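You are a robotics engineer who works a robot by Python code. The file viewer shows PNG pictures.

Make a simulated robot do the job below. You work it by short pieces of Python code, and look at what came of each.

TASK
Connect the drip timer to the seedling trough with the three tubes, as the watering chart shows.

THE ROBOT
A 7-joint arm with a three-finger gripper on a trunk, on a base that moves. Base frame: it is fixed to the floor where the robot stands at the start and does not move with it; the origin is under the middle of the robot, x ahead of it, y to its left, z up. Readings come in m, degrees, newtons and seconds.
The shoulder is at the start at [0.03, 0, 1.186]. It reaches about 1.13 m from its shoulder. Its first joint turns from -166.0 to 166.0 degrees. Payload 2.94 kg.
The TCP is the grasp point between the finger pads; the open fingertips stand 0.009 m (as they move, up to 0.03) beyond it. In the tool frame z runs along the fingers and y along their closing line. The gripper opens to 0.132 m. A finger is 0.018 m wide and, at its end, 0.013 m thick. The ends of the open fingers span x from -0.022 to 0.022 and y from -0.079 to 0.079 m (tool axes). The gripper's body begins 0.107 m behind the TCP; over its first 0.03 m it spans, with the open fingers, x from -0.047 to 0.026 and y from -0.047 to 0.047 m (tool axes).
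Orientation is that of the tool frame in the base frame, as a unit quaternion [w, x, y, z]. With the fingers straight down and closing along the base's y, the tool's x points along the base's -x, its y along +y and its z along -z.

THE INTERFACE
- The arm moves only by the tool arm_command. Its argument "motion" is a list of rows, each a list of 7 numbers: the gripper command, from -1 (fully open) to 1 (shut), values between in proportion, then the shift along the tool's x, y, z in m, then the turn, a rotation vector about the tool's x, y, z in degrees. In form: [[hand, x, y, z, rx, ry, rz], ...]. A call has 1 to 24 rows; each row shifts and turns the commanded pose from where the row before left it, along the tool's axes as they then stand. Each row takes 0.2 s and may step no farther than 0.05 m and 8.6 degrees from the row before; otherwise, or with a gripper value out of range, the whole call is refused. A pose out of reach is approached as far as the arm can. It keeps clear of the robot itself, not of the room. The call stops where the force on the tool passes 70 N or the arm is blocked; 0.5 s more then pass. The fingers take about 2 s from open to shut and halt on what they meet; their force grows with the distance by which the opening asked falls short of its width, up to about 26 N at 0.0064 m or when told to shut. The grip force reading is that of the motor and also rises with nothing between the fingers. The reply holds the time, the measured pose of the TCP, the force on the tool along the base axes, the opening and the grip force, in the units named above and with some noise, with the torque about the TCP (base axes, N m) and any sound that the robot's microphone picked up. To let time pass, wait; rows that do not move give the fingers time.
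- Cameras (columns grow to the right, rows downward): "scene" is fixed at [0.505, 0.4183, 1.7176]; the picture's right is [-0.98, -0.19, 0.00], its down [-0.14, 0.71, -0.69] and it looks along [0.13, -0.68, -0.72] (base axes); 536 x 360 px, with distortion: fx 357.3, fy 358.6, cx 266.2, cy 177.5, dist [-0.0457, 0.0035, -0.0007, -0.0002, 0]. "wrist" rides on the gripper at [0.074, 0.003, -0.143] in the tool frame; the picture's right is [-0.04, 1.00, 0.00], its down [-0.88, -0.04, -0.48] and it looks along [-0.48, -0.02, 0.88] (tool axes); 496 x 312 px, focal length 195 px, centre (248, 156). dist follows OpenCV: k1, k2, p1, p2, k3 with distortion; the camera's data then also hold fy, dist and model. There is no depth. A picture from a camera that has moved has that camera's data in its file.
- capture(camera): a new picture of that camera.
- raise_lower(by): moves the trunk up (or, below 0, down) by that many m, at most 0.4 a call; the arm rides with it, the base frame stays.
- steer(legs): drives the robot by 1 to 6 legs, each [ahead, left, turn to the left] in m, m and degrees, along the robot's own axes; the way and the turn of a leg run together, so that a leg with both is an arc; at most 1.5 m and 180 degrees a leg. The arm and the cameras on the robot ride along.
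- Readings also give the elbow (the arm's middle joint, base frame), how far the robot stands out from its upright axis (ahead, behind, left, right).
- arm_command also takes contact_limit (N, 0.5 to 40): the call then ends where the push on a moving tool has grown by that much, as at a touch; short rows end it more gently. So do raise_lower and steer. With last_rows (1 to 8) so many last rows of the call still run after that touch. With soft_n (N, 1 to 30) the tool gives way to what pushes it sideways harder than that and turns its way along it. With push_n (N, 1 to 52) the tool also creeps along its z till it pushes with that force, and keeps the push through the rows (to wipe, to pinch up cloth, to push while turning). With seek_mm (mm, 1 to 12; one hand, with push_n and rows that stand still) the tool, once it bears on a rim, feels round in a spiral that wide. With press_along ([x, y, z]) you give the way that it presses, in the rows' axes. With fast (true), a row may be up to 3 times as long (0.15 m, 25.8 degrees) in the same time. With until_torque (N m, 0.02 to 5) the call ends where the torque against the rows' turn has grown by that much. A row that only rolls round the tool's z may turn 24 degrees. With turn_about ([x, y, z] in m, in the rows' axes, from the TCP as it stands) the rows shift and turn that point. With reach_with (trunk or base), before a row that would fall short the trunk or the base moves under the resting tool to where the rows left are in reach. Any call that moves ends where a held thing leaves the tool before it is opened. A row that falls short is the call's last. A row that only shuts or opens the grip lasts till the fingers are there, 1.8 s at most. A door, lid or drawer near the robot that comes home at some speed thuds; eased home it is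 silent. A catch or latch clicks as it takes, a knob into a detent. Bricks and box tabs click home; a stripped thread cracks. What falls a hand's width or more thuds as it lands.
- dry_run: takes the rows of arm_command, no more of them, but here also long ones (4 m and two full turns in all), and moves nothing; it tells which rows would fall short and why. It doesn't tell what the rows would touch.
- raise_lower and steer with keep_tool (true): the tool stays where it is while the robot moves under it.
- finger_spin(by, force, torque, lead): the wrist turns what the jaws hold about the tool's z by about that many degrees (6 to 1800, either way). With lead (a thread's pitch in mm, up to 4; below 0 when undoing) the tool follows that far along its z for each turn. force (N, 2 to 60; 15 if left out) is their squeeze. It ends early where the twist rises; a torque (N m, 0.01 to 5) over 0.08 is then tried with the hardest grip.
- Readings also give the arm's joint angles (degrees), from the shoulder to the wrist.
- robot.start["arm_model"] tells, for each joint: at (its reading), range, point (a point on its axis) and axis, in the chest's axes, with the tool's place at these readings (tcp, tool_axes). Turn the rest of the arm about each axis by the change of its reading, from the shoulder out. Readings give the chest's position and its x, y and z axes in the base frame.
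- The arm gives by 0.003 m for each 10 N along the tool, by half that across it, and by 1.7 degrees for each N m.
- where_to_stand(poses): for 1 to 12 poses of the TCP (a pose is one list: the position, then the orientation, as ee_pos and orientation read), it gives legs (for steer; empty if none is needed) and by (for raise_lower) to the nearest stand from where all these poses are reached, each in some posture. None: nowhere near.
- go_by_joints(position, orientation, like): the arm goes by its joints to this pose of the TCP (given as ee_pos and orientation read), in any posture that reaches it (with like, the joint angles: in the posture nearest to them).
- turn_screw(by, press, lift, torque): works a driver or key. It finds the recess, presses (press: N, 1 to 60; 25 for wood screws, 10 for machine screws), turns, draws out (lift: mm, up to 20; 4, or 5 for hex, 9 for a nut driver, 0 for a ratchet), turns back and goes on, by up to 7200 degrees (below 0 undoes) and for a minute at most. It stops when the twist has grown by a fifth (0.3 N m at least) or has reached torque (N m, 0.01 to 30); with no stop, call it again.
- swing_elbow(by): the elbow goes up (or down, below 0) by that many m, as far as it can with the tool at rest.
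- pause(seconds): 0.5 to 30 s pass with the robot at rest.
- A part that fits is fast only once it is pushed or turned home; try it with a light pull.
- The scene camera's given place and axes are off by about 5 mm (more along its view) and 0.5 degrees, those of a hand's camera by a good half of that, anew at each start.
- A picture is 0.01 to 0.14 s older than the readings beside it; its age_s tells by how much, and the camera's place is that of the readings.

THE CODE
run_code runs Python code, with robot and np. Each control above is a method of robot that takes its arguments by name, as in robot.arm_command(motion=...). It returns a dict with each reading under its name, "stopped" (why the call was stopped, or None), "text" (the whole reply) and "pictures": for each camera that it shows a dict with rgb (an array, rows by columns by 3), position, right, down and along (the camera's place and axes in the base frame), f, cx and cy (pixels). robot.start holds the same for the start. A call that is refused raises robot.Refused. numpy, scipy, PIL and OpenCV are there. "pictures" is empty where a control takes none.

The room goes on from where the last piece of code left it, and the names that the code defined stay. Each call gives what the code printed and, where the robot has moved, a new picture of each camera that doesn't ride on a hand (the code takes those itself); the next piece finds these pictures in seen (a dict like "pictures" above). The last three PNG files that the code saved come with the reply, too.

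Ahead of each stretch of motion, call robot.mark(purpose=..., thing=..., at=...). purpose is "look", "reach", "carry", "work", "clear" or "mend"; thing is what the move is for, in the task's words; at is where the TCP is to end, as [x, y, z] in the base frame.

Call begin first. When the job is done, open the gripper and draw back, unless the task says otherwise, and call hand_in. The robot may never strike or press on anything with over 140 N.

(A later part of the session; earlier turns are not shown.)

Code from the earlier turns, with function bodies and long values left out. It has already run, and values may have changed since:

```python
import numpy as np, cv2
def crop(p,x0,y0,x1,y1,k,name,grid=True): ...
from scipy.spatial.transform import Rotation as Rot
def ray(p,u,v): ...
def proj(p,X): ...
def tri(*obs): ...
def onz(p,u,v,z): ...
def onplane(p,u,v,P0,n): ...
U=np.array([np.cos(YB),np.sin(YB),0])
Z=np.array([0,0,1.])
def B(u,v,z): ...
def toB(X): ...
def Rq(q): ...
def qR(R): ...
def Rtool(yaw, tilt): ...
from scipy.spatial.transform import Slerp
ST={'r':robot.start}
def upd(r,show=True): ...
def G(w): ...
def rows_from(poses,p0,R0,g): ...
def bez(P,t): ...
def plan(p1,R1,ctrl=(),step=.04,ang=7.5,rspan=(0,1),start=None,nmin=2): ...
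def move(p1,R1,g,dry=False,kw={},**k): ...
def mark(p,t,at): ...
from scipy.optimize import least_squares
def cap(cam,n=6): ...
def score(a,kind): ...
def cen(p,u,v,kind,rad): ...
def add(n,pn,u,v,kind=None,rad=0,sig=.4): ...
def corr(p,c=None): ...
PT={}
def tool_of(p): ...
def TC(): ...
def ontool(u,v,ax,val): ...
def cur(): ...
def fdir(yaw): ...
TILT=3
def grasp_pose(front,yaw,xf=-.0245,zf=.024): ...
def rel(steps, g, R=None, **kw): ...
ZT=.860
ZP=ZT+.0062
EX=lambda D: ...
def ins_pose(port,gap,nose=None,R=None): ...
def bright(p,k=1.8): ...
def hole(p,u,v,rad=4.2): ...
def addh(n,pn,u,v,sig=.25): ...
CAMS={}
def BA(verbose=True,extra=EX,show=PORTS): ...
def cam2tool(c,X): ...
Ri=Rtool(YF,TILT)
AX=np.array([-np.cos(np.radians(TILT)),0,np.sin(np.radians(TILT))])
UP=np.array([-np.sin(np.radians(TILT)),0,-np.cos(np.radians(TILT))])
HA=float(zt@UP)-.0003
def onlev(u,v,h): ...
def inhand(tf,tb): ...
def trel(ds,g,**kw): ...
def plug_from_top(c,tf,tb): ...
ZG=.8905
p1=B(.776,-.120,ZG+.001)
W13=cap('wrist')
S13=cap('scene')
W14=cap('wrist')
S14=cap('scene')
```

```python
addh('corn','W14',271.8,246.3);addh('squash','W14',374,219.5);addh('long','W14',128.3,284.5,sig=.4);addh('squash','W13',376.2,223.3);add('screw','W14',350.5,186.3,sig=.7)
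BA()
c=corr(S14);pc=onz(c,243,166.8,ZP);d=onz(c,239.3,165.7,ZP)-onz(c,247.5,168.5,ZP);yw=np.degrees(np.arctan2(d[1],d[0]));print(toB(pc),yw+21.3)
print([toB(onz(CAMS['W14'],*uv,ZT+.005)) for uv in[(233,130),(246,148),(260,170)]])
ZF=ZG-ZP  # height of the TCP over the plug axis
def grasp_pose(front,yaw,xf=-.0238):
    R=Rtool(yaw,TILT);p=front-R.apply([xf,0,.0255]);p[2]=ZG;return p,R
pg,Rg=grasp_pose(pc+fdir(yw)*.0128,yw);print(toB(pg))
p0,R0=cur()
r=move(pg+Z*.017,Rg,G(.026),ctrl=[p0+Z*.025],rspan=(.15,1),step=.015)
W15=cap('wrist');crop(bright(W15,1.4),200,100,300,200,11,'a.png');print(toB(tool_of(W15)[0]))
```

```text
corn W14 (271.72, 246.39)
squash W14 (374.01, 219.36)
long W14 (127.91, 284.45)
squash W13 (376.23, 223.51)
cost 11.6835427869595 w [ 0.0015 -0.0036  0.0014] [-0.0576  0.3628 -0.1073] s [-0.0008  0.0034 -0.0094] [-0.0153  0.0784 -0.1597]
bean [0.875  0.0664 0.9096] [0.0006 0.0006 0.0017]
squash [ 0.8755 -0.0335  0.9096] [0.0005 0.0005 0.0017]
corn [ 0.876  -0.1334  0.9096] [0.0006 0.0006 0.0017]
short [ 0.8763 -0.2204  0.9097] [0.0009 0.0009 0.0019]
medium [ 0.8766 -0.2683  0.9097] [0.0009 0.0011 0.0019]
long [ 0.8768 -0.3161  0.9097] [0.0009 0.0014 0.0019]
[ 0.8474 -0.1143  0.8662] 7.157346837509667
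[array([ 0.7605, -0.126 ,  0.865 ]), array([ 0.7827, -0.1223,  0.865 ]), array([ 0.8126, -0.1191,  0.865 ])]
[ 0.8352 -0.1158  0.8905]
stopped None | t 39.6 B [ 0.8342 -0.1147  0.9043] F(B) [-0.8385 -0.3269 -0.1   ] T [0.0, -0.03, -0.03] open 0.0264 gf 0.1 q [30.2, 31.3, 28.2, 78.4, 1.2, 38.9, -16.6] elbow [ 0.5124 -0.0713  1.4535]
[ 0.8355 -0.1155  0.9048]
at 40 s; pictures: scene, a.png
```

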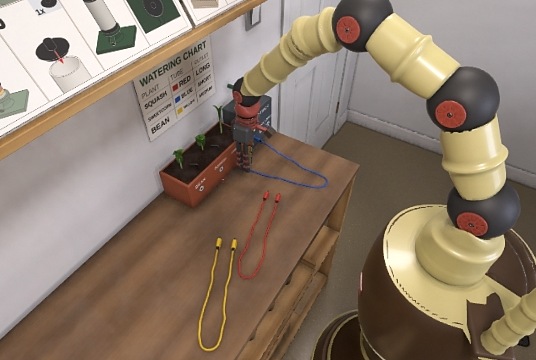

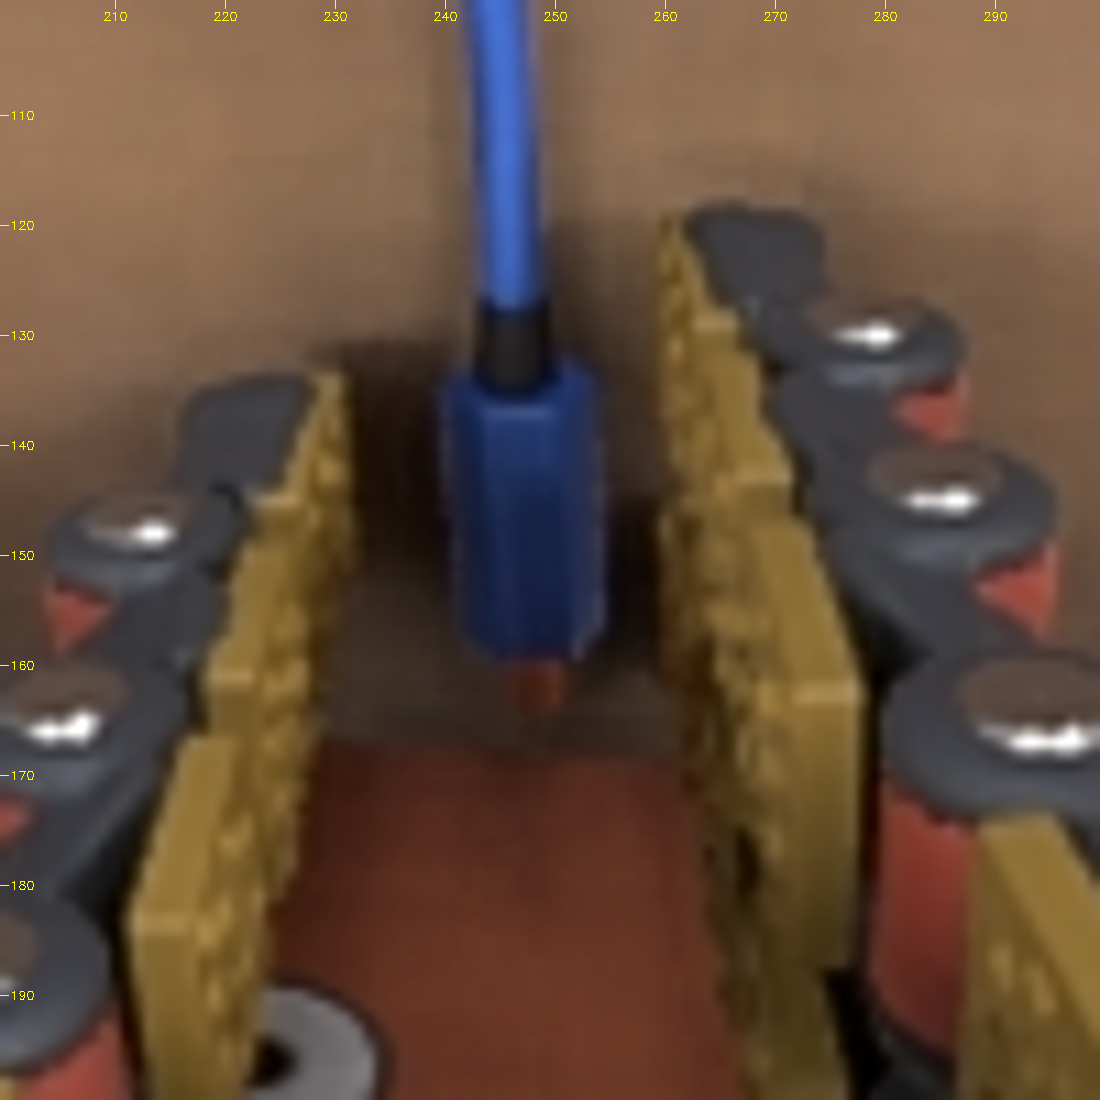

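```python
def descend(Wp,tf,tb,xf=-.024,g=G(.026)):
    fr,yw=plug_from_top(corr(Wp),tf,tb);pg,Rg=grasp_pose(fr,yw,xf);p0,R0=tool_of(Wp)
    print('shift(tool)',R0.inv().apply(pg-p0),'turn',np.degrees((R0.inv()*Rg).as_rotvec()))
    dyaw=(Rg*R0.inv()).as_rotvec()[2];R1=Rot.from_rotvec([0,0,dyaw])*R0
    h=p0[2]-ZG;e=pg-p0;e[2]=0
    n=max(2,int(np.ceil(np.linalg.norm(e)/.006)),int(np.ceil(abs(np.degrees(dyaw))/6)));sl=Slerp([0,1],Rot.concatenate([R0,R1]))
    dz=max(h-.012,0) if np.linalg.norm(e)>.004 else h*.45
    ps=[(p0+(e-Z*dz)*(i+1)/n,sl((i+1)/n)) for i in range(n)]
    z=h-dz
    while z>.0045: z-=min(.004,z-.003);ps.append((pg+Z*z,R1))
    while z>-.006: z-=.001;ps.append((pg+Z*z,R1))
    return upd(robot.arm_command(motion=rows_from(ps,p0,R0,g),contact_limit=3))
r=descend(W15,(247.9,159.3),(246.5,136.7))
W16=cap('wrist');crop(bright(W16,1.6),215,115,285,190,14,'a.png');print(toB(tool_of(W16)[0]))
```

```text
front [ 0.8583 -0.1113  0.8662] back [ 0.833  -0.1148  0.8662] len 0.025503163036466308 yaw -13.484171828820358 bench 7.815828171179643
shift(tool) [0.0029 0.0011 0.0141] turn [-0.2807 -0.0781 -0.6277]
stopped stopped in row 9: the force on the tool changed by as much as was asked; the commanded pose now lies on the row's line, as far along as the tool got | t 41.9 B [ 0.8339 -0.1145  0.8914] F(B) [ 0.7612 -0.0252  0.2   ] T [0.01, -0.01, -0.01] open 0.0264 gf 0.2 q [30.2, 32.2, 28.7, 78.2, 1.3, 37.7, -17.2] elbow [ 0.5204 -0.0687  1.4479]
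[ 0.8341 -0.116   0.891 ]
at 42 s; pictures: scene, a.png
```

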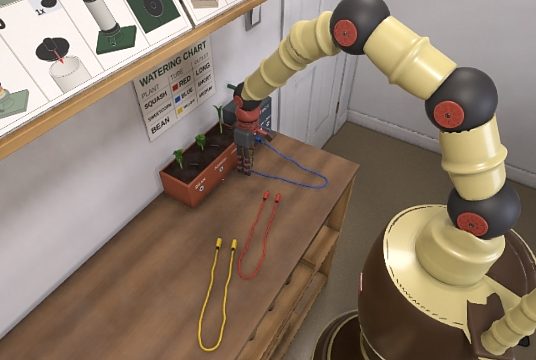

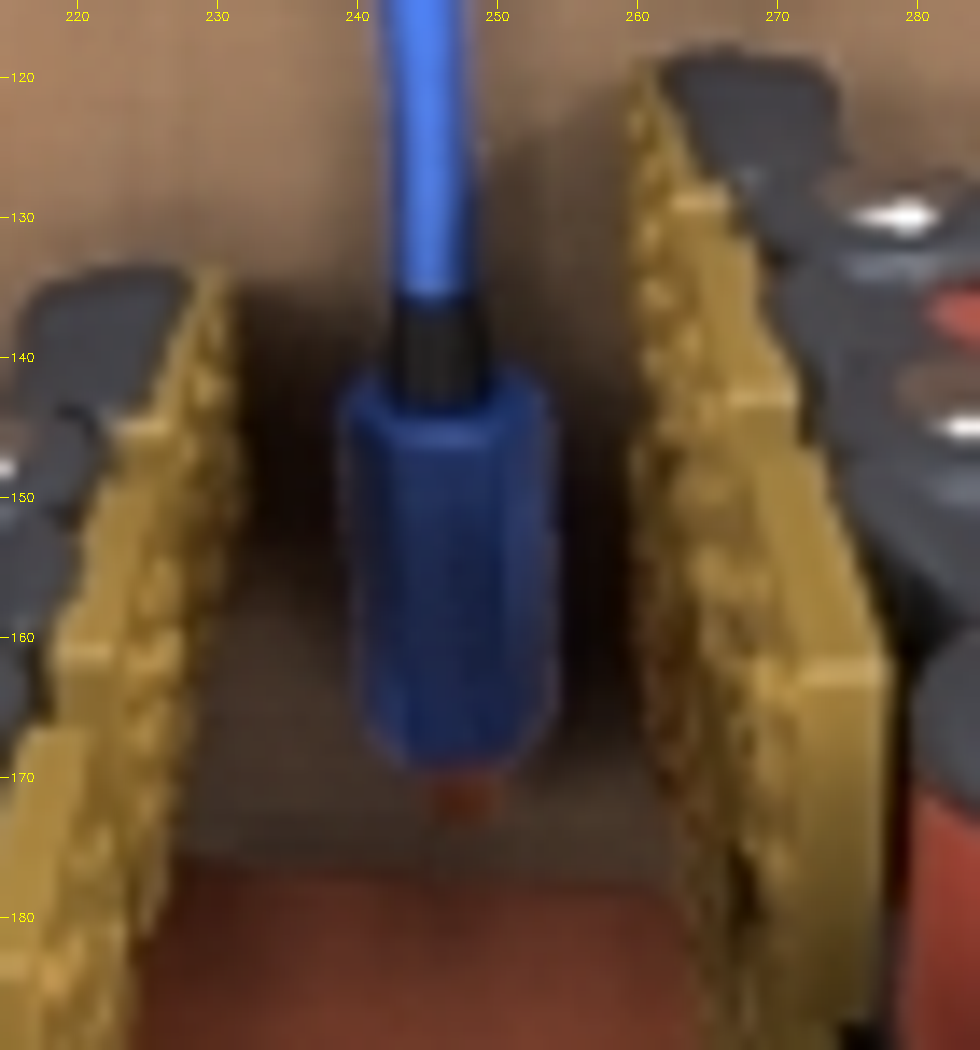

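```python
def cur():
    p,R=tool_of(robot.capture(camera='wrist')['pictures']['wrist']);r=ST['r']
    return (p+np.array(r['ee_pos']))/2,Rot.concatenate([R,Rq(r['orientation'])]).mean()
r=trel([AX*0]*2,1)
W17=cap('wrist');crop(bright(W17,1.8),220,125,275,185,14,'a.png')
def pre_pose(name,gap=.007): return PT[name]+B(-.0242-.0095-gap,.001,.0236)
assert .011<r['opening']<.016
p0,R0=cur();p1=pre_pose('corn')
mark('carry','blue tube',p1+U*.0165)
r=move(p1,Ri,1,ctrl=[p0+Z*.03-U*.006,p1-U*.015],step=.015)
W18=cap('wrist');crop(bright(W18,1.6),220,130,275,200,14,'b.png');crop(W18,0,0,496,312,3,'c.png')
```

```text
stopped None | t 43.0 B [ 0.8342 -0.1145  0.8905] F(B) [-0.1863 -0.0727 -0.2   ] T [-0.02, -0.01, -0.04] open 0.0138 gf 25.8 q [30.1, 32.2, 28.7, 78.2, 1.3, 37.8, -17.2] elbow [ 0.5204 -0.0687  1.4479]
stopped None | t 44.5 B [ 0.8367 -0.1329  0.9334] F(B) [-0.2953  0.2069 -0.7   ] T [0.0, -0.01, -0.01] open 0.0138 gf 25.9 q [31.5, 29.4, 27.2, 78.8, 0.7, 41.2, -10.9] elbow [ 0.4997 -0.0743  1.4702]
at 44 s; pictures: scene, a.png, b.png, c.png
```

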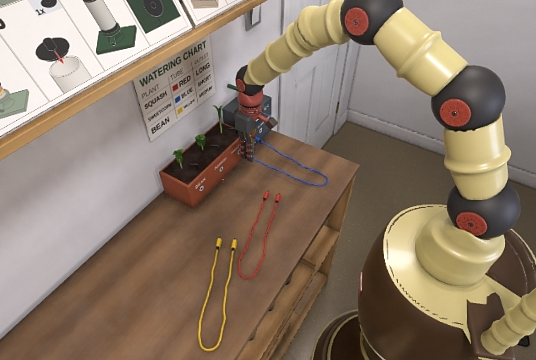

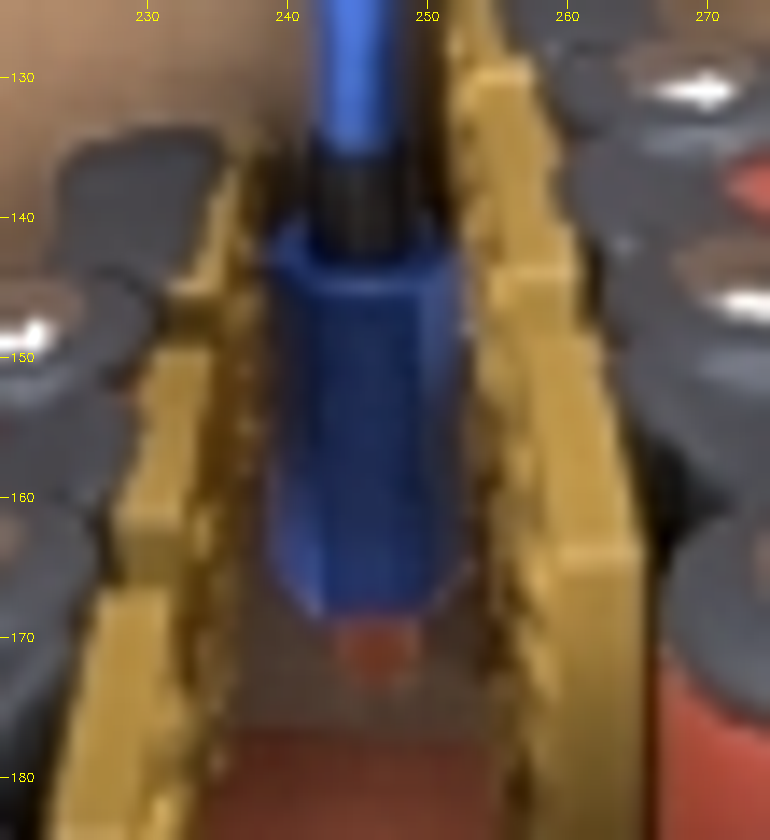

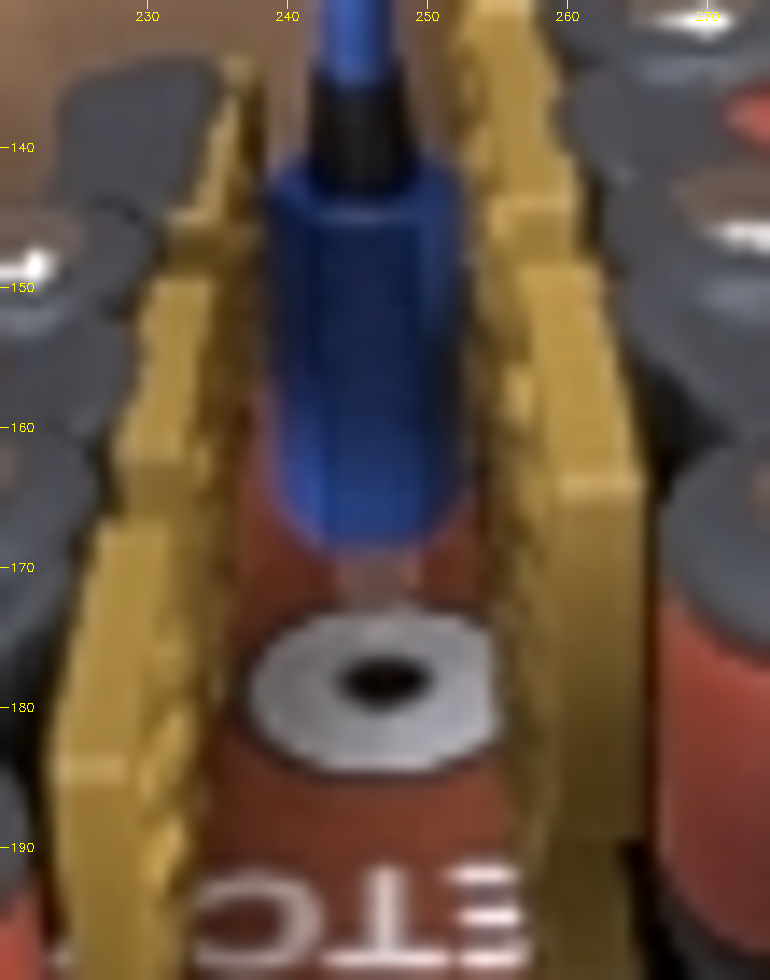

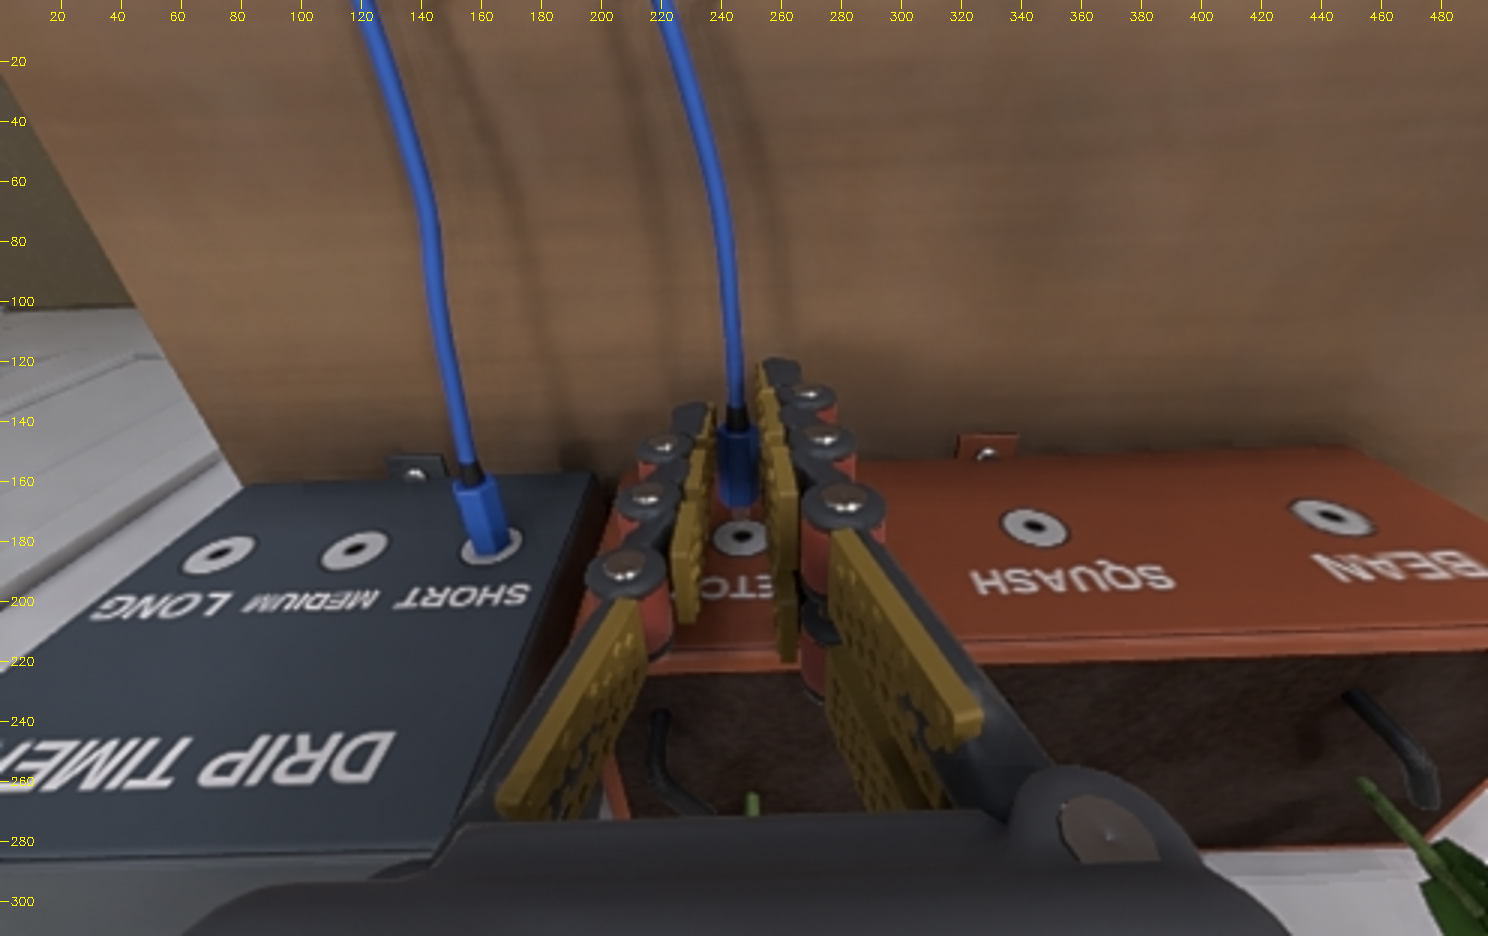

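```python
for a in[('corn',246.8,178.2),('squash',344.5,174.8),('bean',443.5,171.5),('medium',118,182.5),('long',73.3,184)]: addh(a[0],'W18',*a[1:])
BA()
REF=cam2tool(CAMS['W10'],PT['short']);print('seated ref',REF,REF@UP,HA)
def err(c,name,fr=None):
    e=cam2tool(c,PT[name])-(REF if fr is None else fr);print('to seat: along %.4f left %.4f up %.4f'%(e@AX,e[1],e@UP));return e
e=err(CAMS['W18'],'corn');err(CAMS['W7'],'short');inhand((246,168.5),(245.5,145.2))
```

```text
corn W18 (246.88, 178.22)
squash W18 (344.38, 174.97)
bean W18 (443.34, 171.66)
medium W18 (117.88, 182.56)
long W18 (72.63, 184.1)
cost 12.25947544436232 w [ 0.0014 -0.0038  0.0014] [-0.0815  0.3726 -0.0895] s [-0.0009  0.0034 -0.0094] [-0.0135  0.0783 -0.1539]
bean [0.875  0.0665 0.9096] [0.0006 0.0006 0.0017]
squash [ 0.8755 -0.0334  0.9096] [0.0005 0.0005 0.0017]
corn [ 0.876  -0.1334  0.9096] [0.0006 0.0006 0.0017]
short [ 0.8764 -0.2204  0.9096] [0.0008 0.0008 0.0019]
medium [ 0.8767 -0.2683  0.9096] [0.0008 0.0011 0.0019]
long [ 0.8769 -0.3162  0.9096] [0.0009 0.0014 0.0019]
seated ref [-0.0227 -0.0006  0.0248] -0.02358364849678694 -0.024472538780171936
to seat: along 0.0171 left 0.0002 up -0.0008
to seat: along 0.0143 left -0.0009 up -0.0016
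body front [-0.0232 -0.0006  0.0257] back [0.0022 0.0002 0.0244] len 0.025429747096438998 yaw in hand -1.647106647446375
at 44 s; pictures: none, as the robot has not moved
```

```python
def insert(e,over=.004):
    mark('work',THING,cur()[0]+U*(e@AX))
    lat=e-AX*(e@AX);L=e@AX+over;first=max((e@AX-.0095-.002),.001);n=int(np.ceil((L-first)/.0012))
    r=trel([AX*first/2+lat*.7,AX*first/2+lat*.3]+[AX*(L-first)/n]*n,1,contact_limit=18)
    print([l for l in r['text'].split('\n') if 'heard' in l]);return r
THING='blue tube'
r=insert(e-UP*(e@UP)*.3)
W19=cap('wrist');crop(bright(W19,2),220,130,275,200,12,'a.png')
```

```text
stopped None | t 47.7 B [ 0.8514 -0.1326  0.9318] F(B) [-13.5949  -2.2952   5.5   ] T [0.03, 0.22, -0.05] open 0.0138 gf 25.9 q [31.1, 32.6, 25.7, 75.1, 0.3, 43.9, -10.2] elbow [ 0.5134 -0.0752  1.4577]
['heard: snap']
at 48 s; pictures: scene, a.png
```

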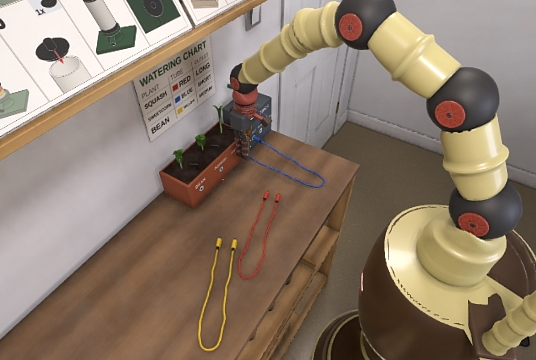

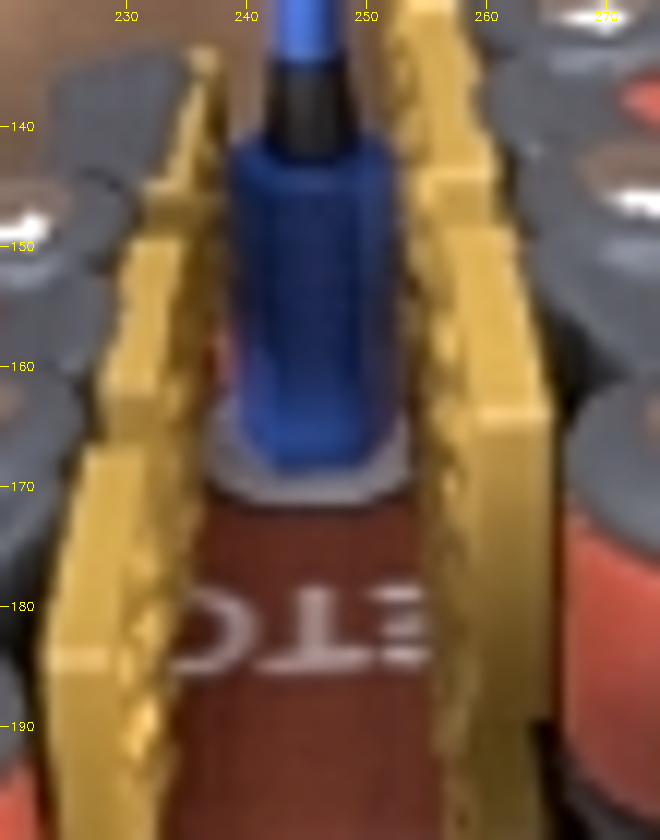

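```python
def tug(F=4):
    f=-toB(np.array(ST['r']['wrist_force']))[0];L=(max(f,0)+F)/2100
    return trel([-AX*L*.45,-AX*L*.4,-AX*L*.15,AX*0,AX*0],1)
r=tug()
W20=cap('wrist');S20=cap('scene');crop(bright(W20,2),220,130,275,200,10,'a.png');crop(W14,235,0,345,70,10,'b.png');crop(S20,200,130,340,290,7,'c.png')
for uv in[(265.5,195),(277.5,197.5)]:
    for S in(S14,S20): q=cen(S,*uv,'r',4.5);print(q,toB(onz(corr(S),*q,ZP)))
```

```text
stopped None | t 48.8 B [ 0.851  -0.1326  0.9314] F(B) [ 6.064 -0.963 -1.9  ] T [-0.01, -0.03, -0.01] open 0.0138 gf 25.5 q [31.2, 31.2, 26.4, 76.6, 0.5, 42.2, -10.4] elbow [ 0.5077 -0.0746  1.4627]
(np.float64(265.75), np.float64(195.11)) [ 0.7133 -0.0483  0.8662]
(np.float64(265.75), np.float64(195.14)) [ 0.7133 -0.0482  0.8662]
(np.float64(277.5), np.float64(197.62)) [ 0.6765 -0.0595  0.8662]
(np.float64(277.49), np.float64(197.63)) [ 0.6765 -0.0594  0.8662]
at 49 s; pictures: scene, a.png, b.png, c.png
```

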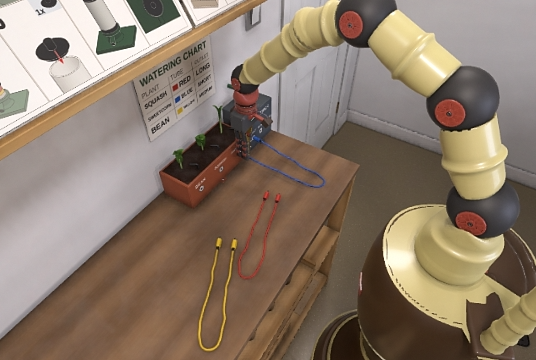

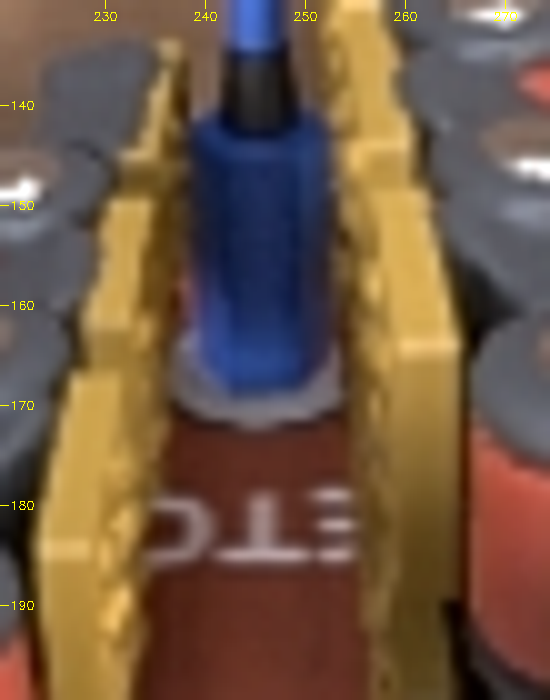

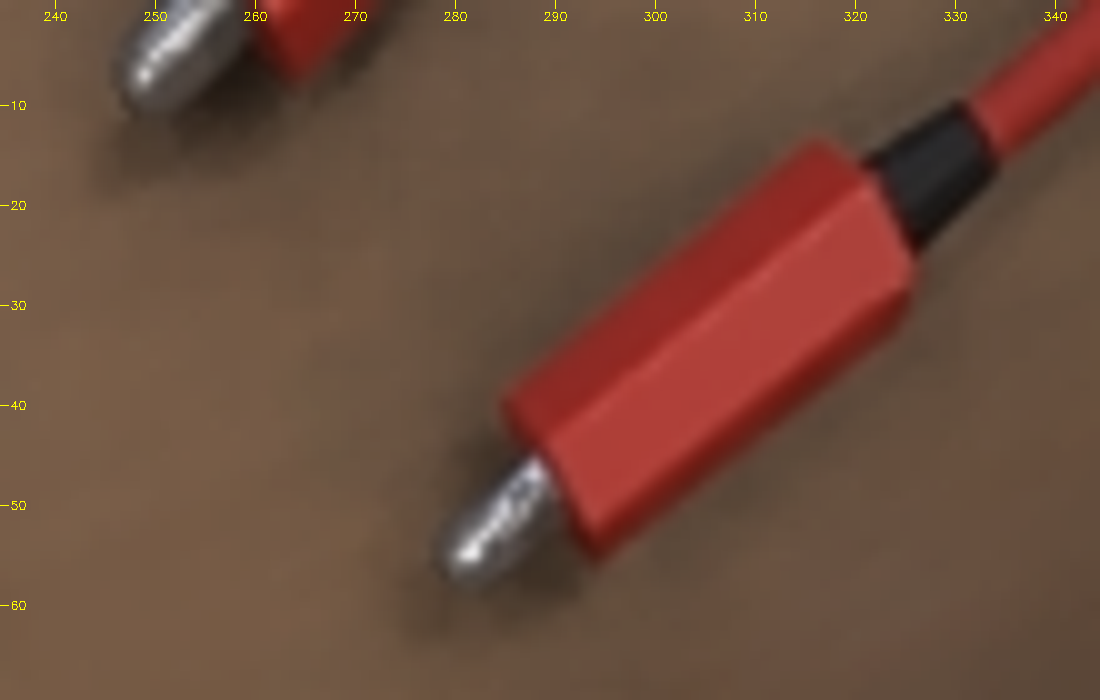

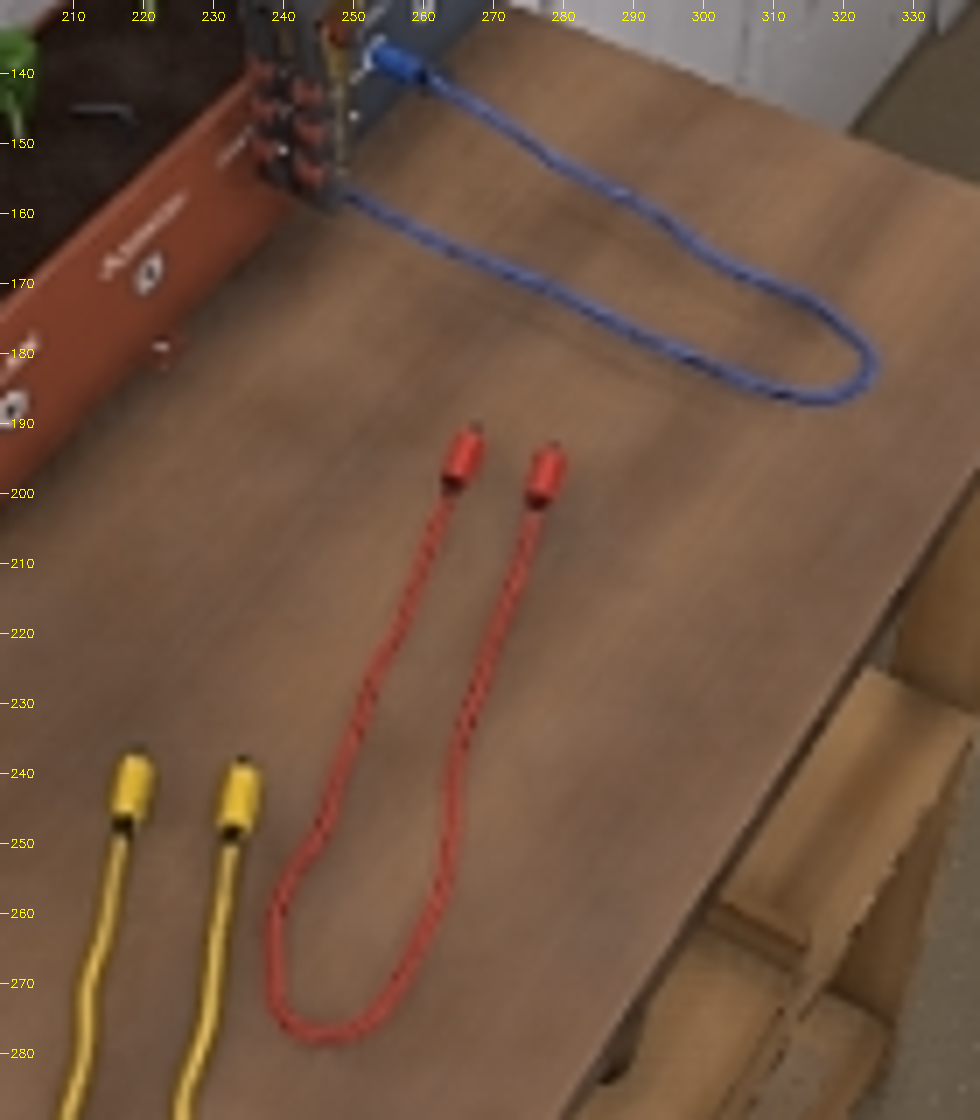

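```python
def release_to(pg,Rg,thing,ctrl=None,lift=.075,g=G(.025),**k):
    p0,R0=cur();mark('clear',THING,p0+Z*.03)
    trel([AX*.001,AX*0],[G(.023)]*2)
    mark('reach',thing,pg);p0,R0=cur()
    return move(pg+Z*.018,Rg,g,ctrl=[p0+Z*lift-U*.008]+(ctrl or [pg+Z*.10]),rspan=(.15,.88),**k)
fr,yw=plug_from_top(CAMS['W14'],(291.3,48.3),(323.3,22.2))
pg,Rg=grasp_pose(fr,yw)
r=release_to(pg,Rg,'red tube',step=.03);THING='red tube'
W21=cap('wrist');crop(bright(W21,1.4),200,100,300,200,11,'a.png');print(toB(tool_of(W21)[0]),toB(pg))
```

```text
front [ 0.7165 -0.0591  0.8662] back [ 0.7099 -0.0348  0.8662] len 0.025170508544945416 yaw -96.06609724895323 bench -74.76609724895323
stopped None | t 49.8 B [ 0.8481 -0.132   0.9319] F(B) [ 0.0158 -0.3158  0.5   ] T [0.02, 0.01, -0.02] open 0.0223 gf 0.1 q [31.2, 31.3, 26.4, 76.5, 0.6, 42.3, -10.5] elbow [ 0.5084 -0.0733  1.4618]
stopped None | t 53.5 B [ 0.7088 -0.0368  0.9079] F(B) [ 0.6996 -0.6932  0.3   ] T [0.01, -0.01, -0.04] open 0.0244 gf 0.0 q [21.7, 15.8, 36.0, 96.1, -5.7, 31.5, 79.0] elbow [ 0.4484 -0.0217  1.5082]
[ 0.7099 -0.036   0.909 ] [ 0.7099 -0.0351  0.8905]
at 53 s; pictures: scene, a.png
```

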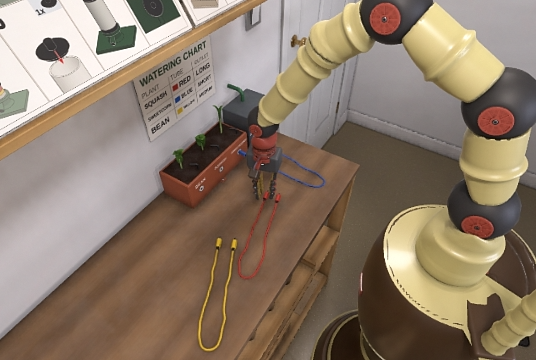

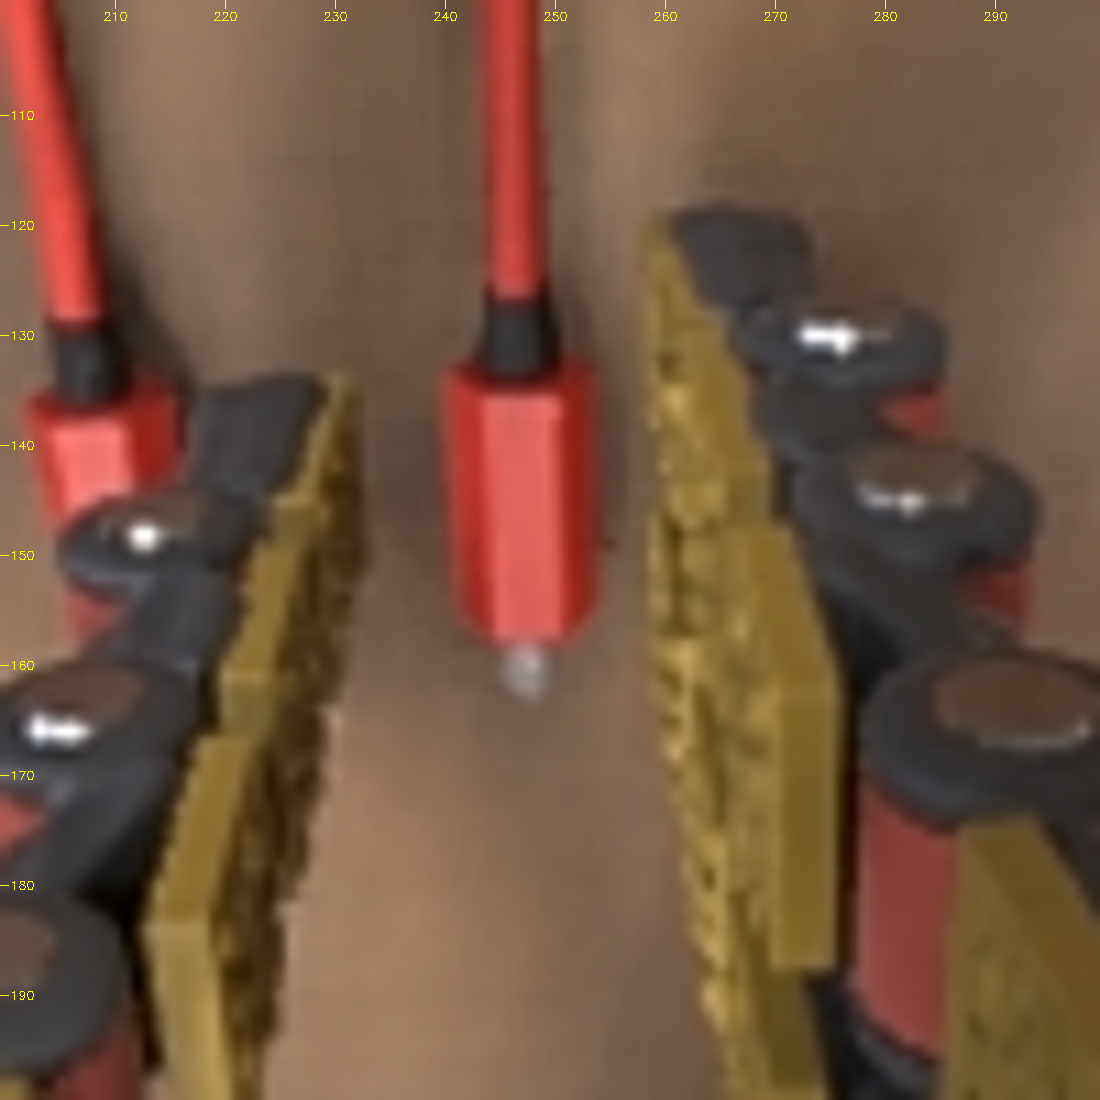

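```python
r=descend(W21,(247.3,158.1),(246.9,135.5),g=G(.025))
W22=cap('wrist');crop(bright(W22,1.4),215,115,285,190,12,'a.png');print(toB(tool_of(W22)[0]))
```

```text
front [ 0.7169 -0.0591  0.8662] back [ 0.7106 -0.034   0.8662] len 0.025922468469534846 yaw -97.26325311510179 bench -75.9632531151018
shift(tool) [0.0022 0.0014 0.0184] turn [-0.2464 -0.0486  1.611 ]
stopped stopped in row 10: the force on the tool changed by as much as was asked; the commanded pose now lies on the row's line, as far along as the tool got | t 55.9 B [ 0.7111 -0.0328  0.8904] F(B) [ 0.1816 -0.4658 -0.4   ] T [0.01, 0.03, 0.0] open 0.0244 gf 0.1 q [21.6, 17.4, 36.9, 95.4, -5.5, 29.6, 80.9] elbow [ 0.4583 -0.0222  1.4975]
[ 0.7106 -0.0331  0.891 ]
at 56 s; pictures: scene, a.png
```

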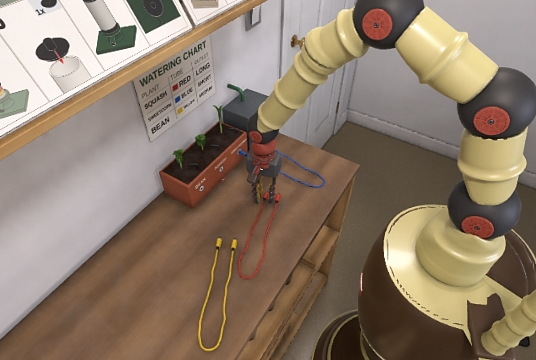

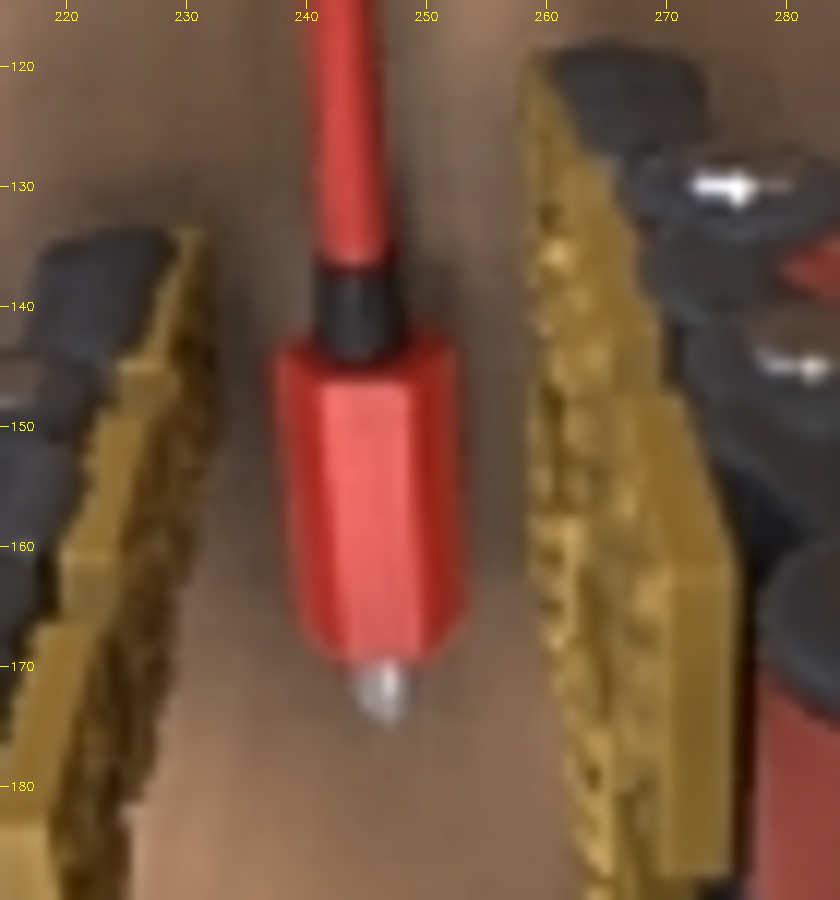

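```python
r=trel([AX*.0003,AX*0],1)
W23=cap('wrist');crop(bright(W23,1.4),220,125,275,185,12,'a.png')
assert .011<r['opening']<.016
p0,R0=cur();p1=pre_pose('squash')
mark('carry',THING,p1+U*.0165)
r=move(p1,Ri,1,ctrl=[p0+Z*.04+U*.01,p1-U*.05],rspan=(.08,.92),step=.025,ang=6.5)
W24=cap('wrist');S24=cap('scene');crop(bright(W24,1.5),220,130,275,200,14,'b.png');crop(W24,0,0,496,312,3,'c.png')
```

```text
stopped None | t 57.0 B [ 0.7113 -0.0342  0.8891] F(B) [-1.2997  0.0299  0.4   ] T [0.0, 0.03, 0.0] open 0.0139 gf 26.1 q [21.7, 17.5, 36.8, 95.3, -5.4, 29.6, 80.8] elbow [ 0.4591 -0.0203  1.4979]
stopped None | t 61.0 B [ 0.8352 -0.0333  0.9335] F(B) [-0.2842 -0.6475 -0.8   ] T [0.03, 0.02, 0.0] open 0.0139 gf 25.8 q [22.7, 28.1, 28.1, 79.8, 0.4, 41.0, -1.9] elbow [ 0.4966 -0.0244  1.474 ]
at 61 s; pictures: scene, a.png, b.png, c.png
```

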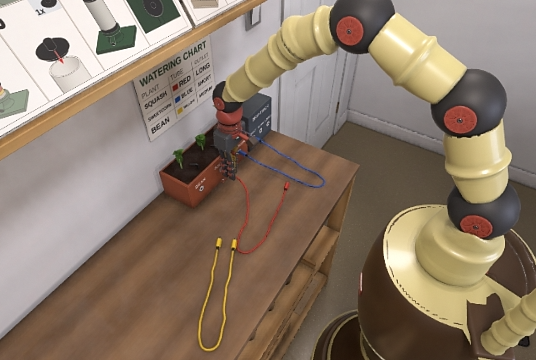

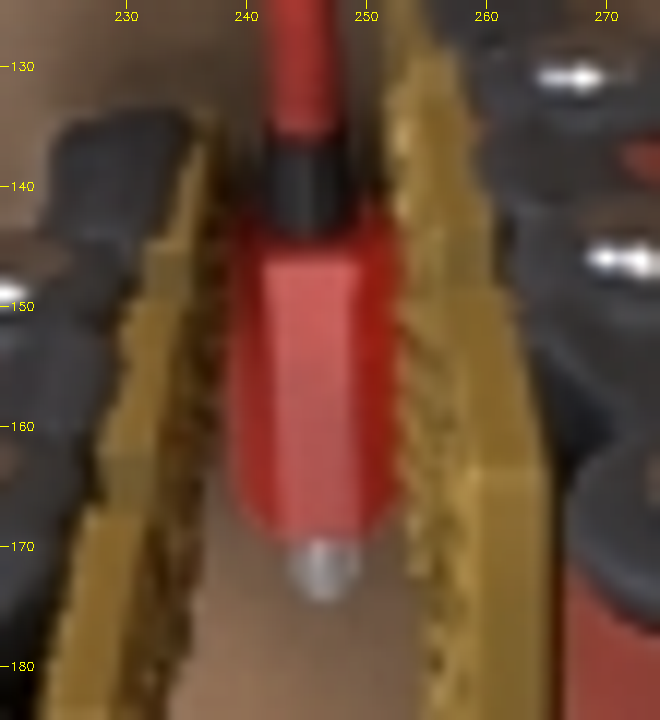

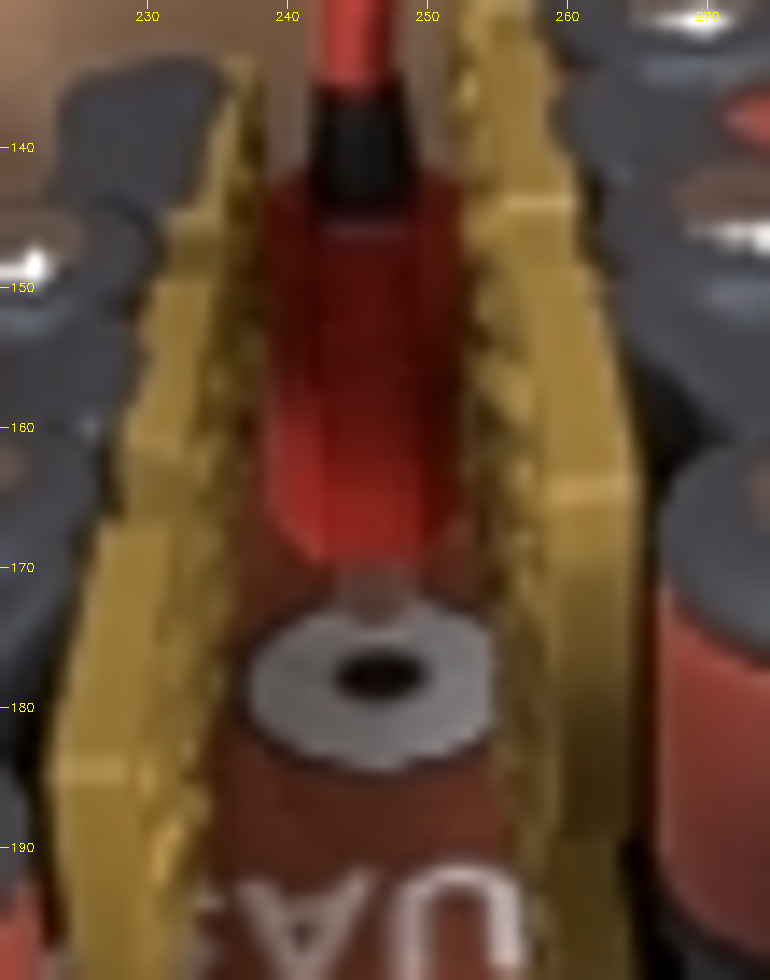

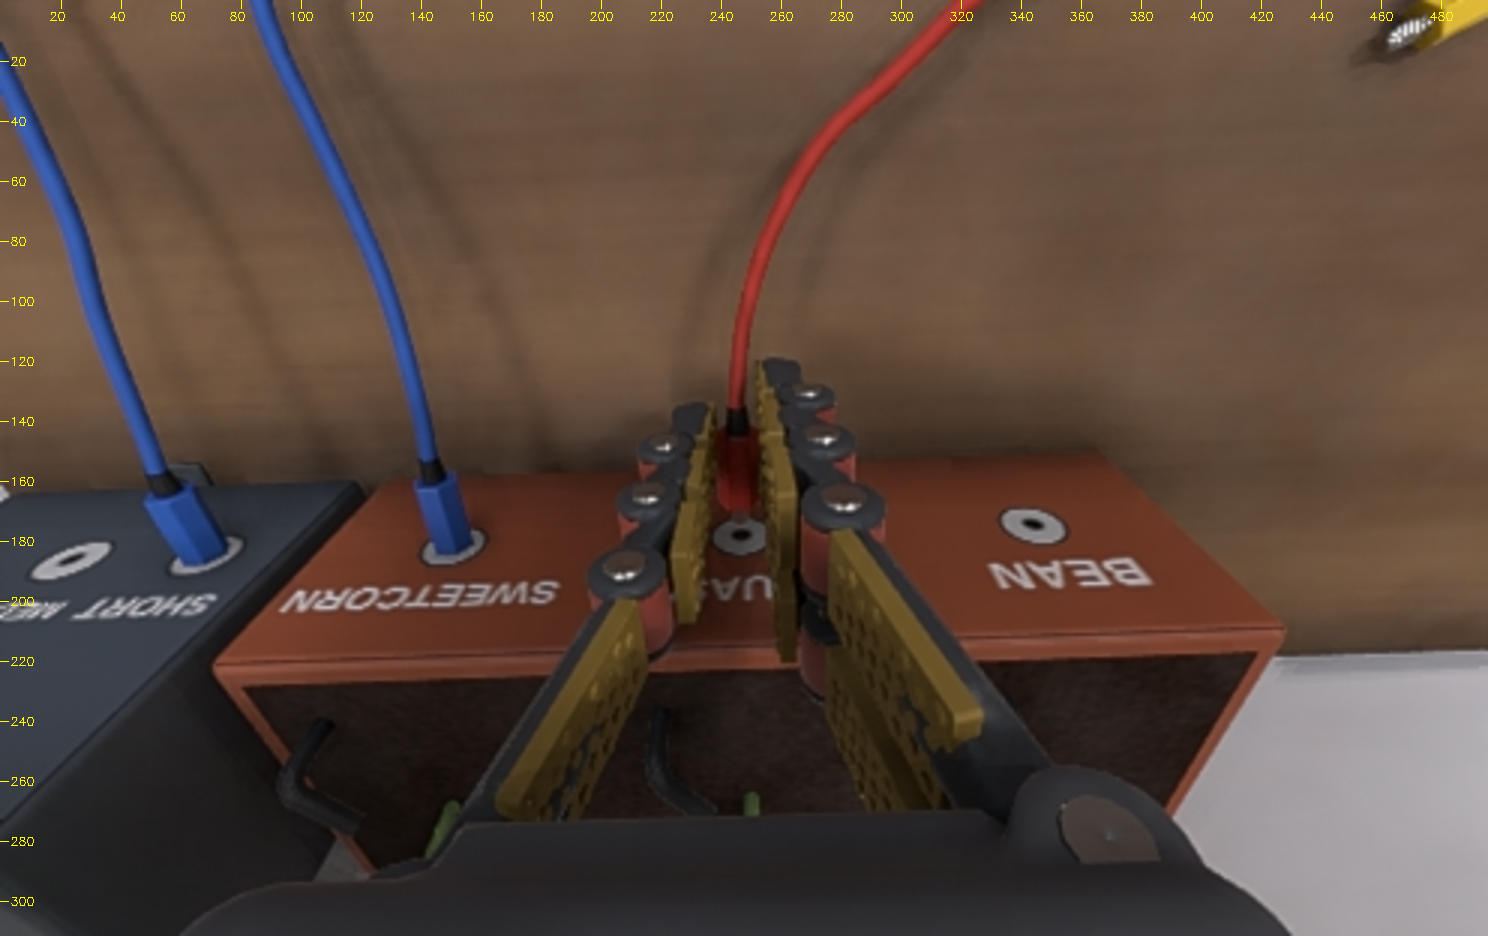

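```python
def pnp(p,obs):
    c0=corr(p);o={n:hole(p,*uv) for n,uv in obs.items()}
    def res(x):
        c=corr(c0,x);return np.concatenate([x[:3]/.0009,x[3:]/.003]+[(proj(c,PT[n])-o[n])/.25 for n in o])
    s=least_squares(res,np.zeros(6),x_scale=.001);print('pnp',o,s.x[:3],s.fun[6:]*.25);return corr(c0,s.x)
c=pnp(W24,{'squash':(246.5,177.7),'bean':(344,174.3),'medium':(23.5,185.7)})
e=err(c,'squash',REF+AX*.0012)
assert abs(e[1])<.002 and abs(e@UP)<.002
r=insert(e-UP*(e@UP)*.3)
W25=cap('wrist');crop(bright(W25,2),220,130,275,200,12,'a.png')
```

```text
pnp {'squash': (246.59, 177.83), 'bean': (343.95, 174.28), 'medium': (23.45, 186.0)} [ 0.0004  0.0002 -0.0005] [ 0.1089 -0.0013 -0.0266  0.034  -0.048  -0.0208]
to seat: along 0.0157 left 0.0000 up -0.0012
stopped None | t 64.4 B [ 0.8509 -0.0323  0.9319] F(B) [-10.9751  -2.1324   0.1   ] T [0.03, 0.22, -0.05] open 0.0139 gf 26.2 q [22.6, 31.1, 26.8, 76.4, 0.2, 43.4, -1.5] elbow [ 0.5125 -0.0268  1.4601]
['heard: snap']
at 64 s; pictures: scene, a.png
```

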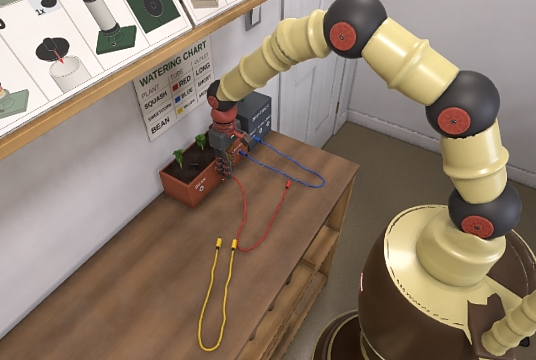

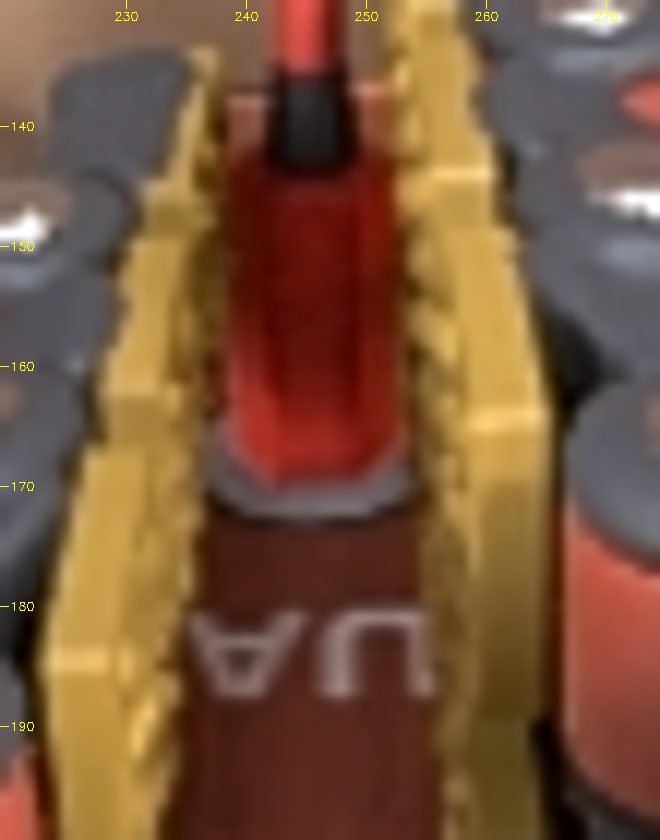

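```python
r=tug(3.5)
W26=cap('wrist');S26=cap('scene');crop(bright(W26,2),220,130,275,200,10,'a.png');crop(S26,200,130,340,290,7,'b.png');crop(S26,268,165,308,215,20,'c.png')
q=cen(S26,288,184,'r',4.5);print(q,toB(onz(corr(S26),*q,ZP)))
```

```text
stopped None | t 65.5 B [ 0.8505 -0.0323  0.9321] F(B) [ 5.7909 -2.4648 -4.4   ] T [-0.04, 0.03, -0.05] open 0.0139 gf 26.1 q [22.6, 29.8, 27.4, 77.7, 0.2, 41.8, -1.5] elbow [ 0.5045 -0.0261  1.4671]
(np.float64(287.71), np.float64(184.1)) [ 0.6784 -0.127   0.8662]
at 66 s; pictures: scene, a.png, b.png, c.png
```

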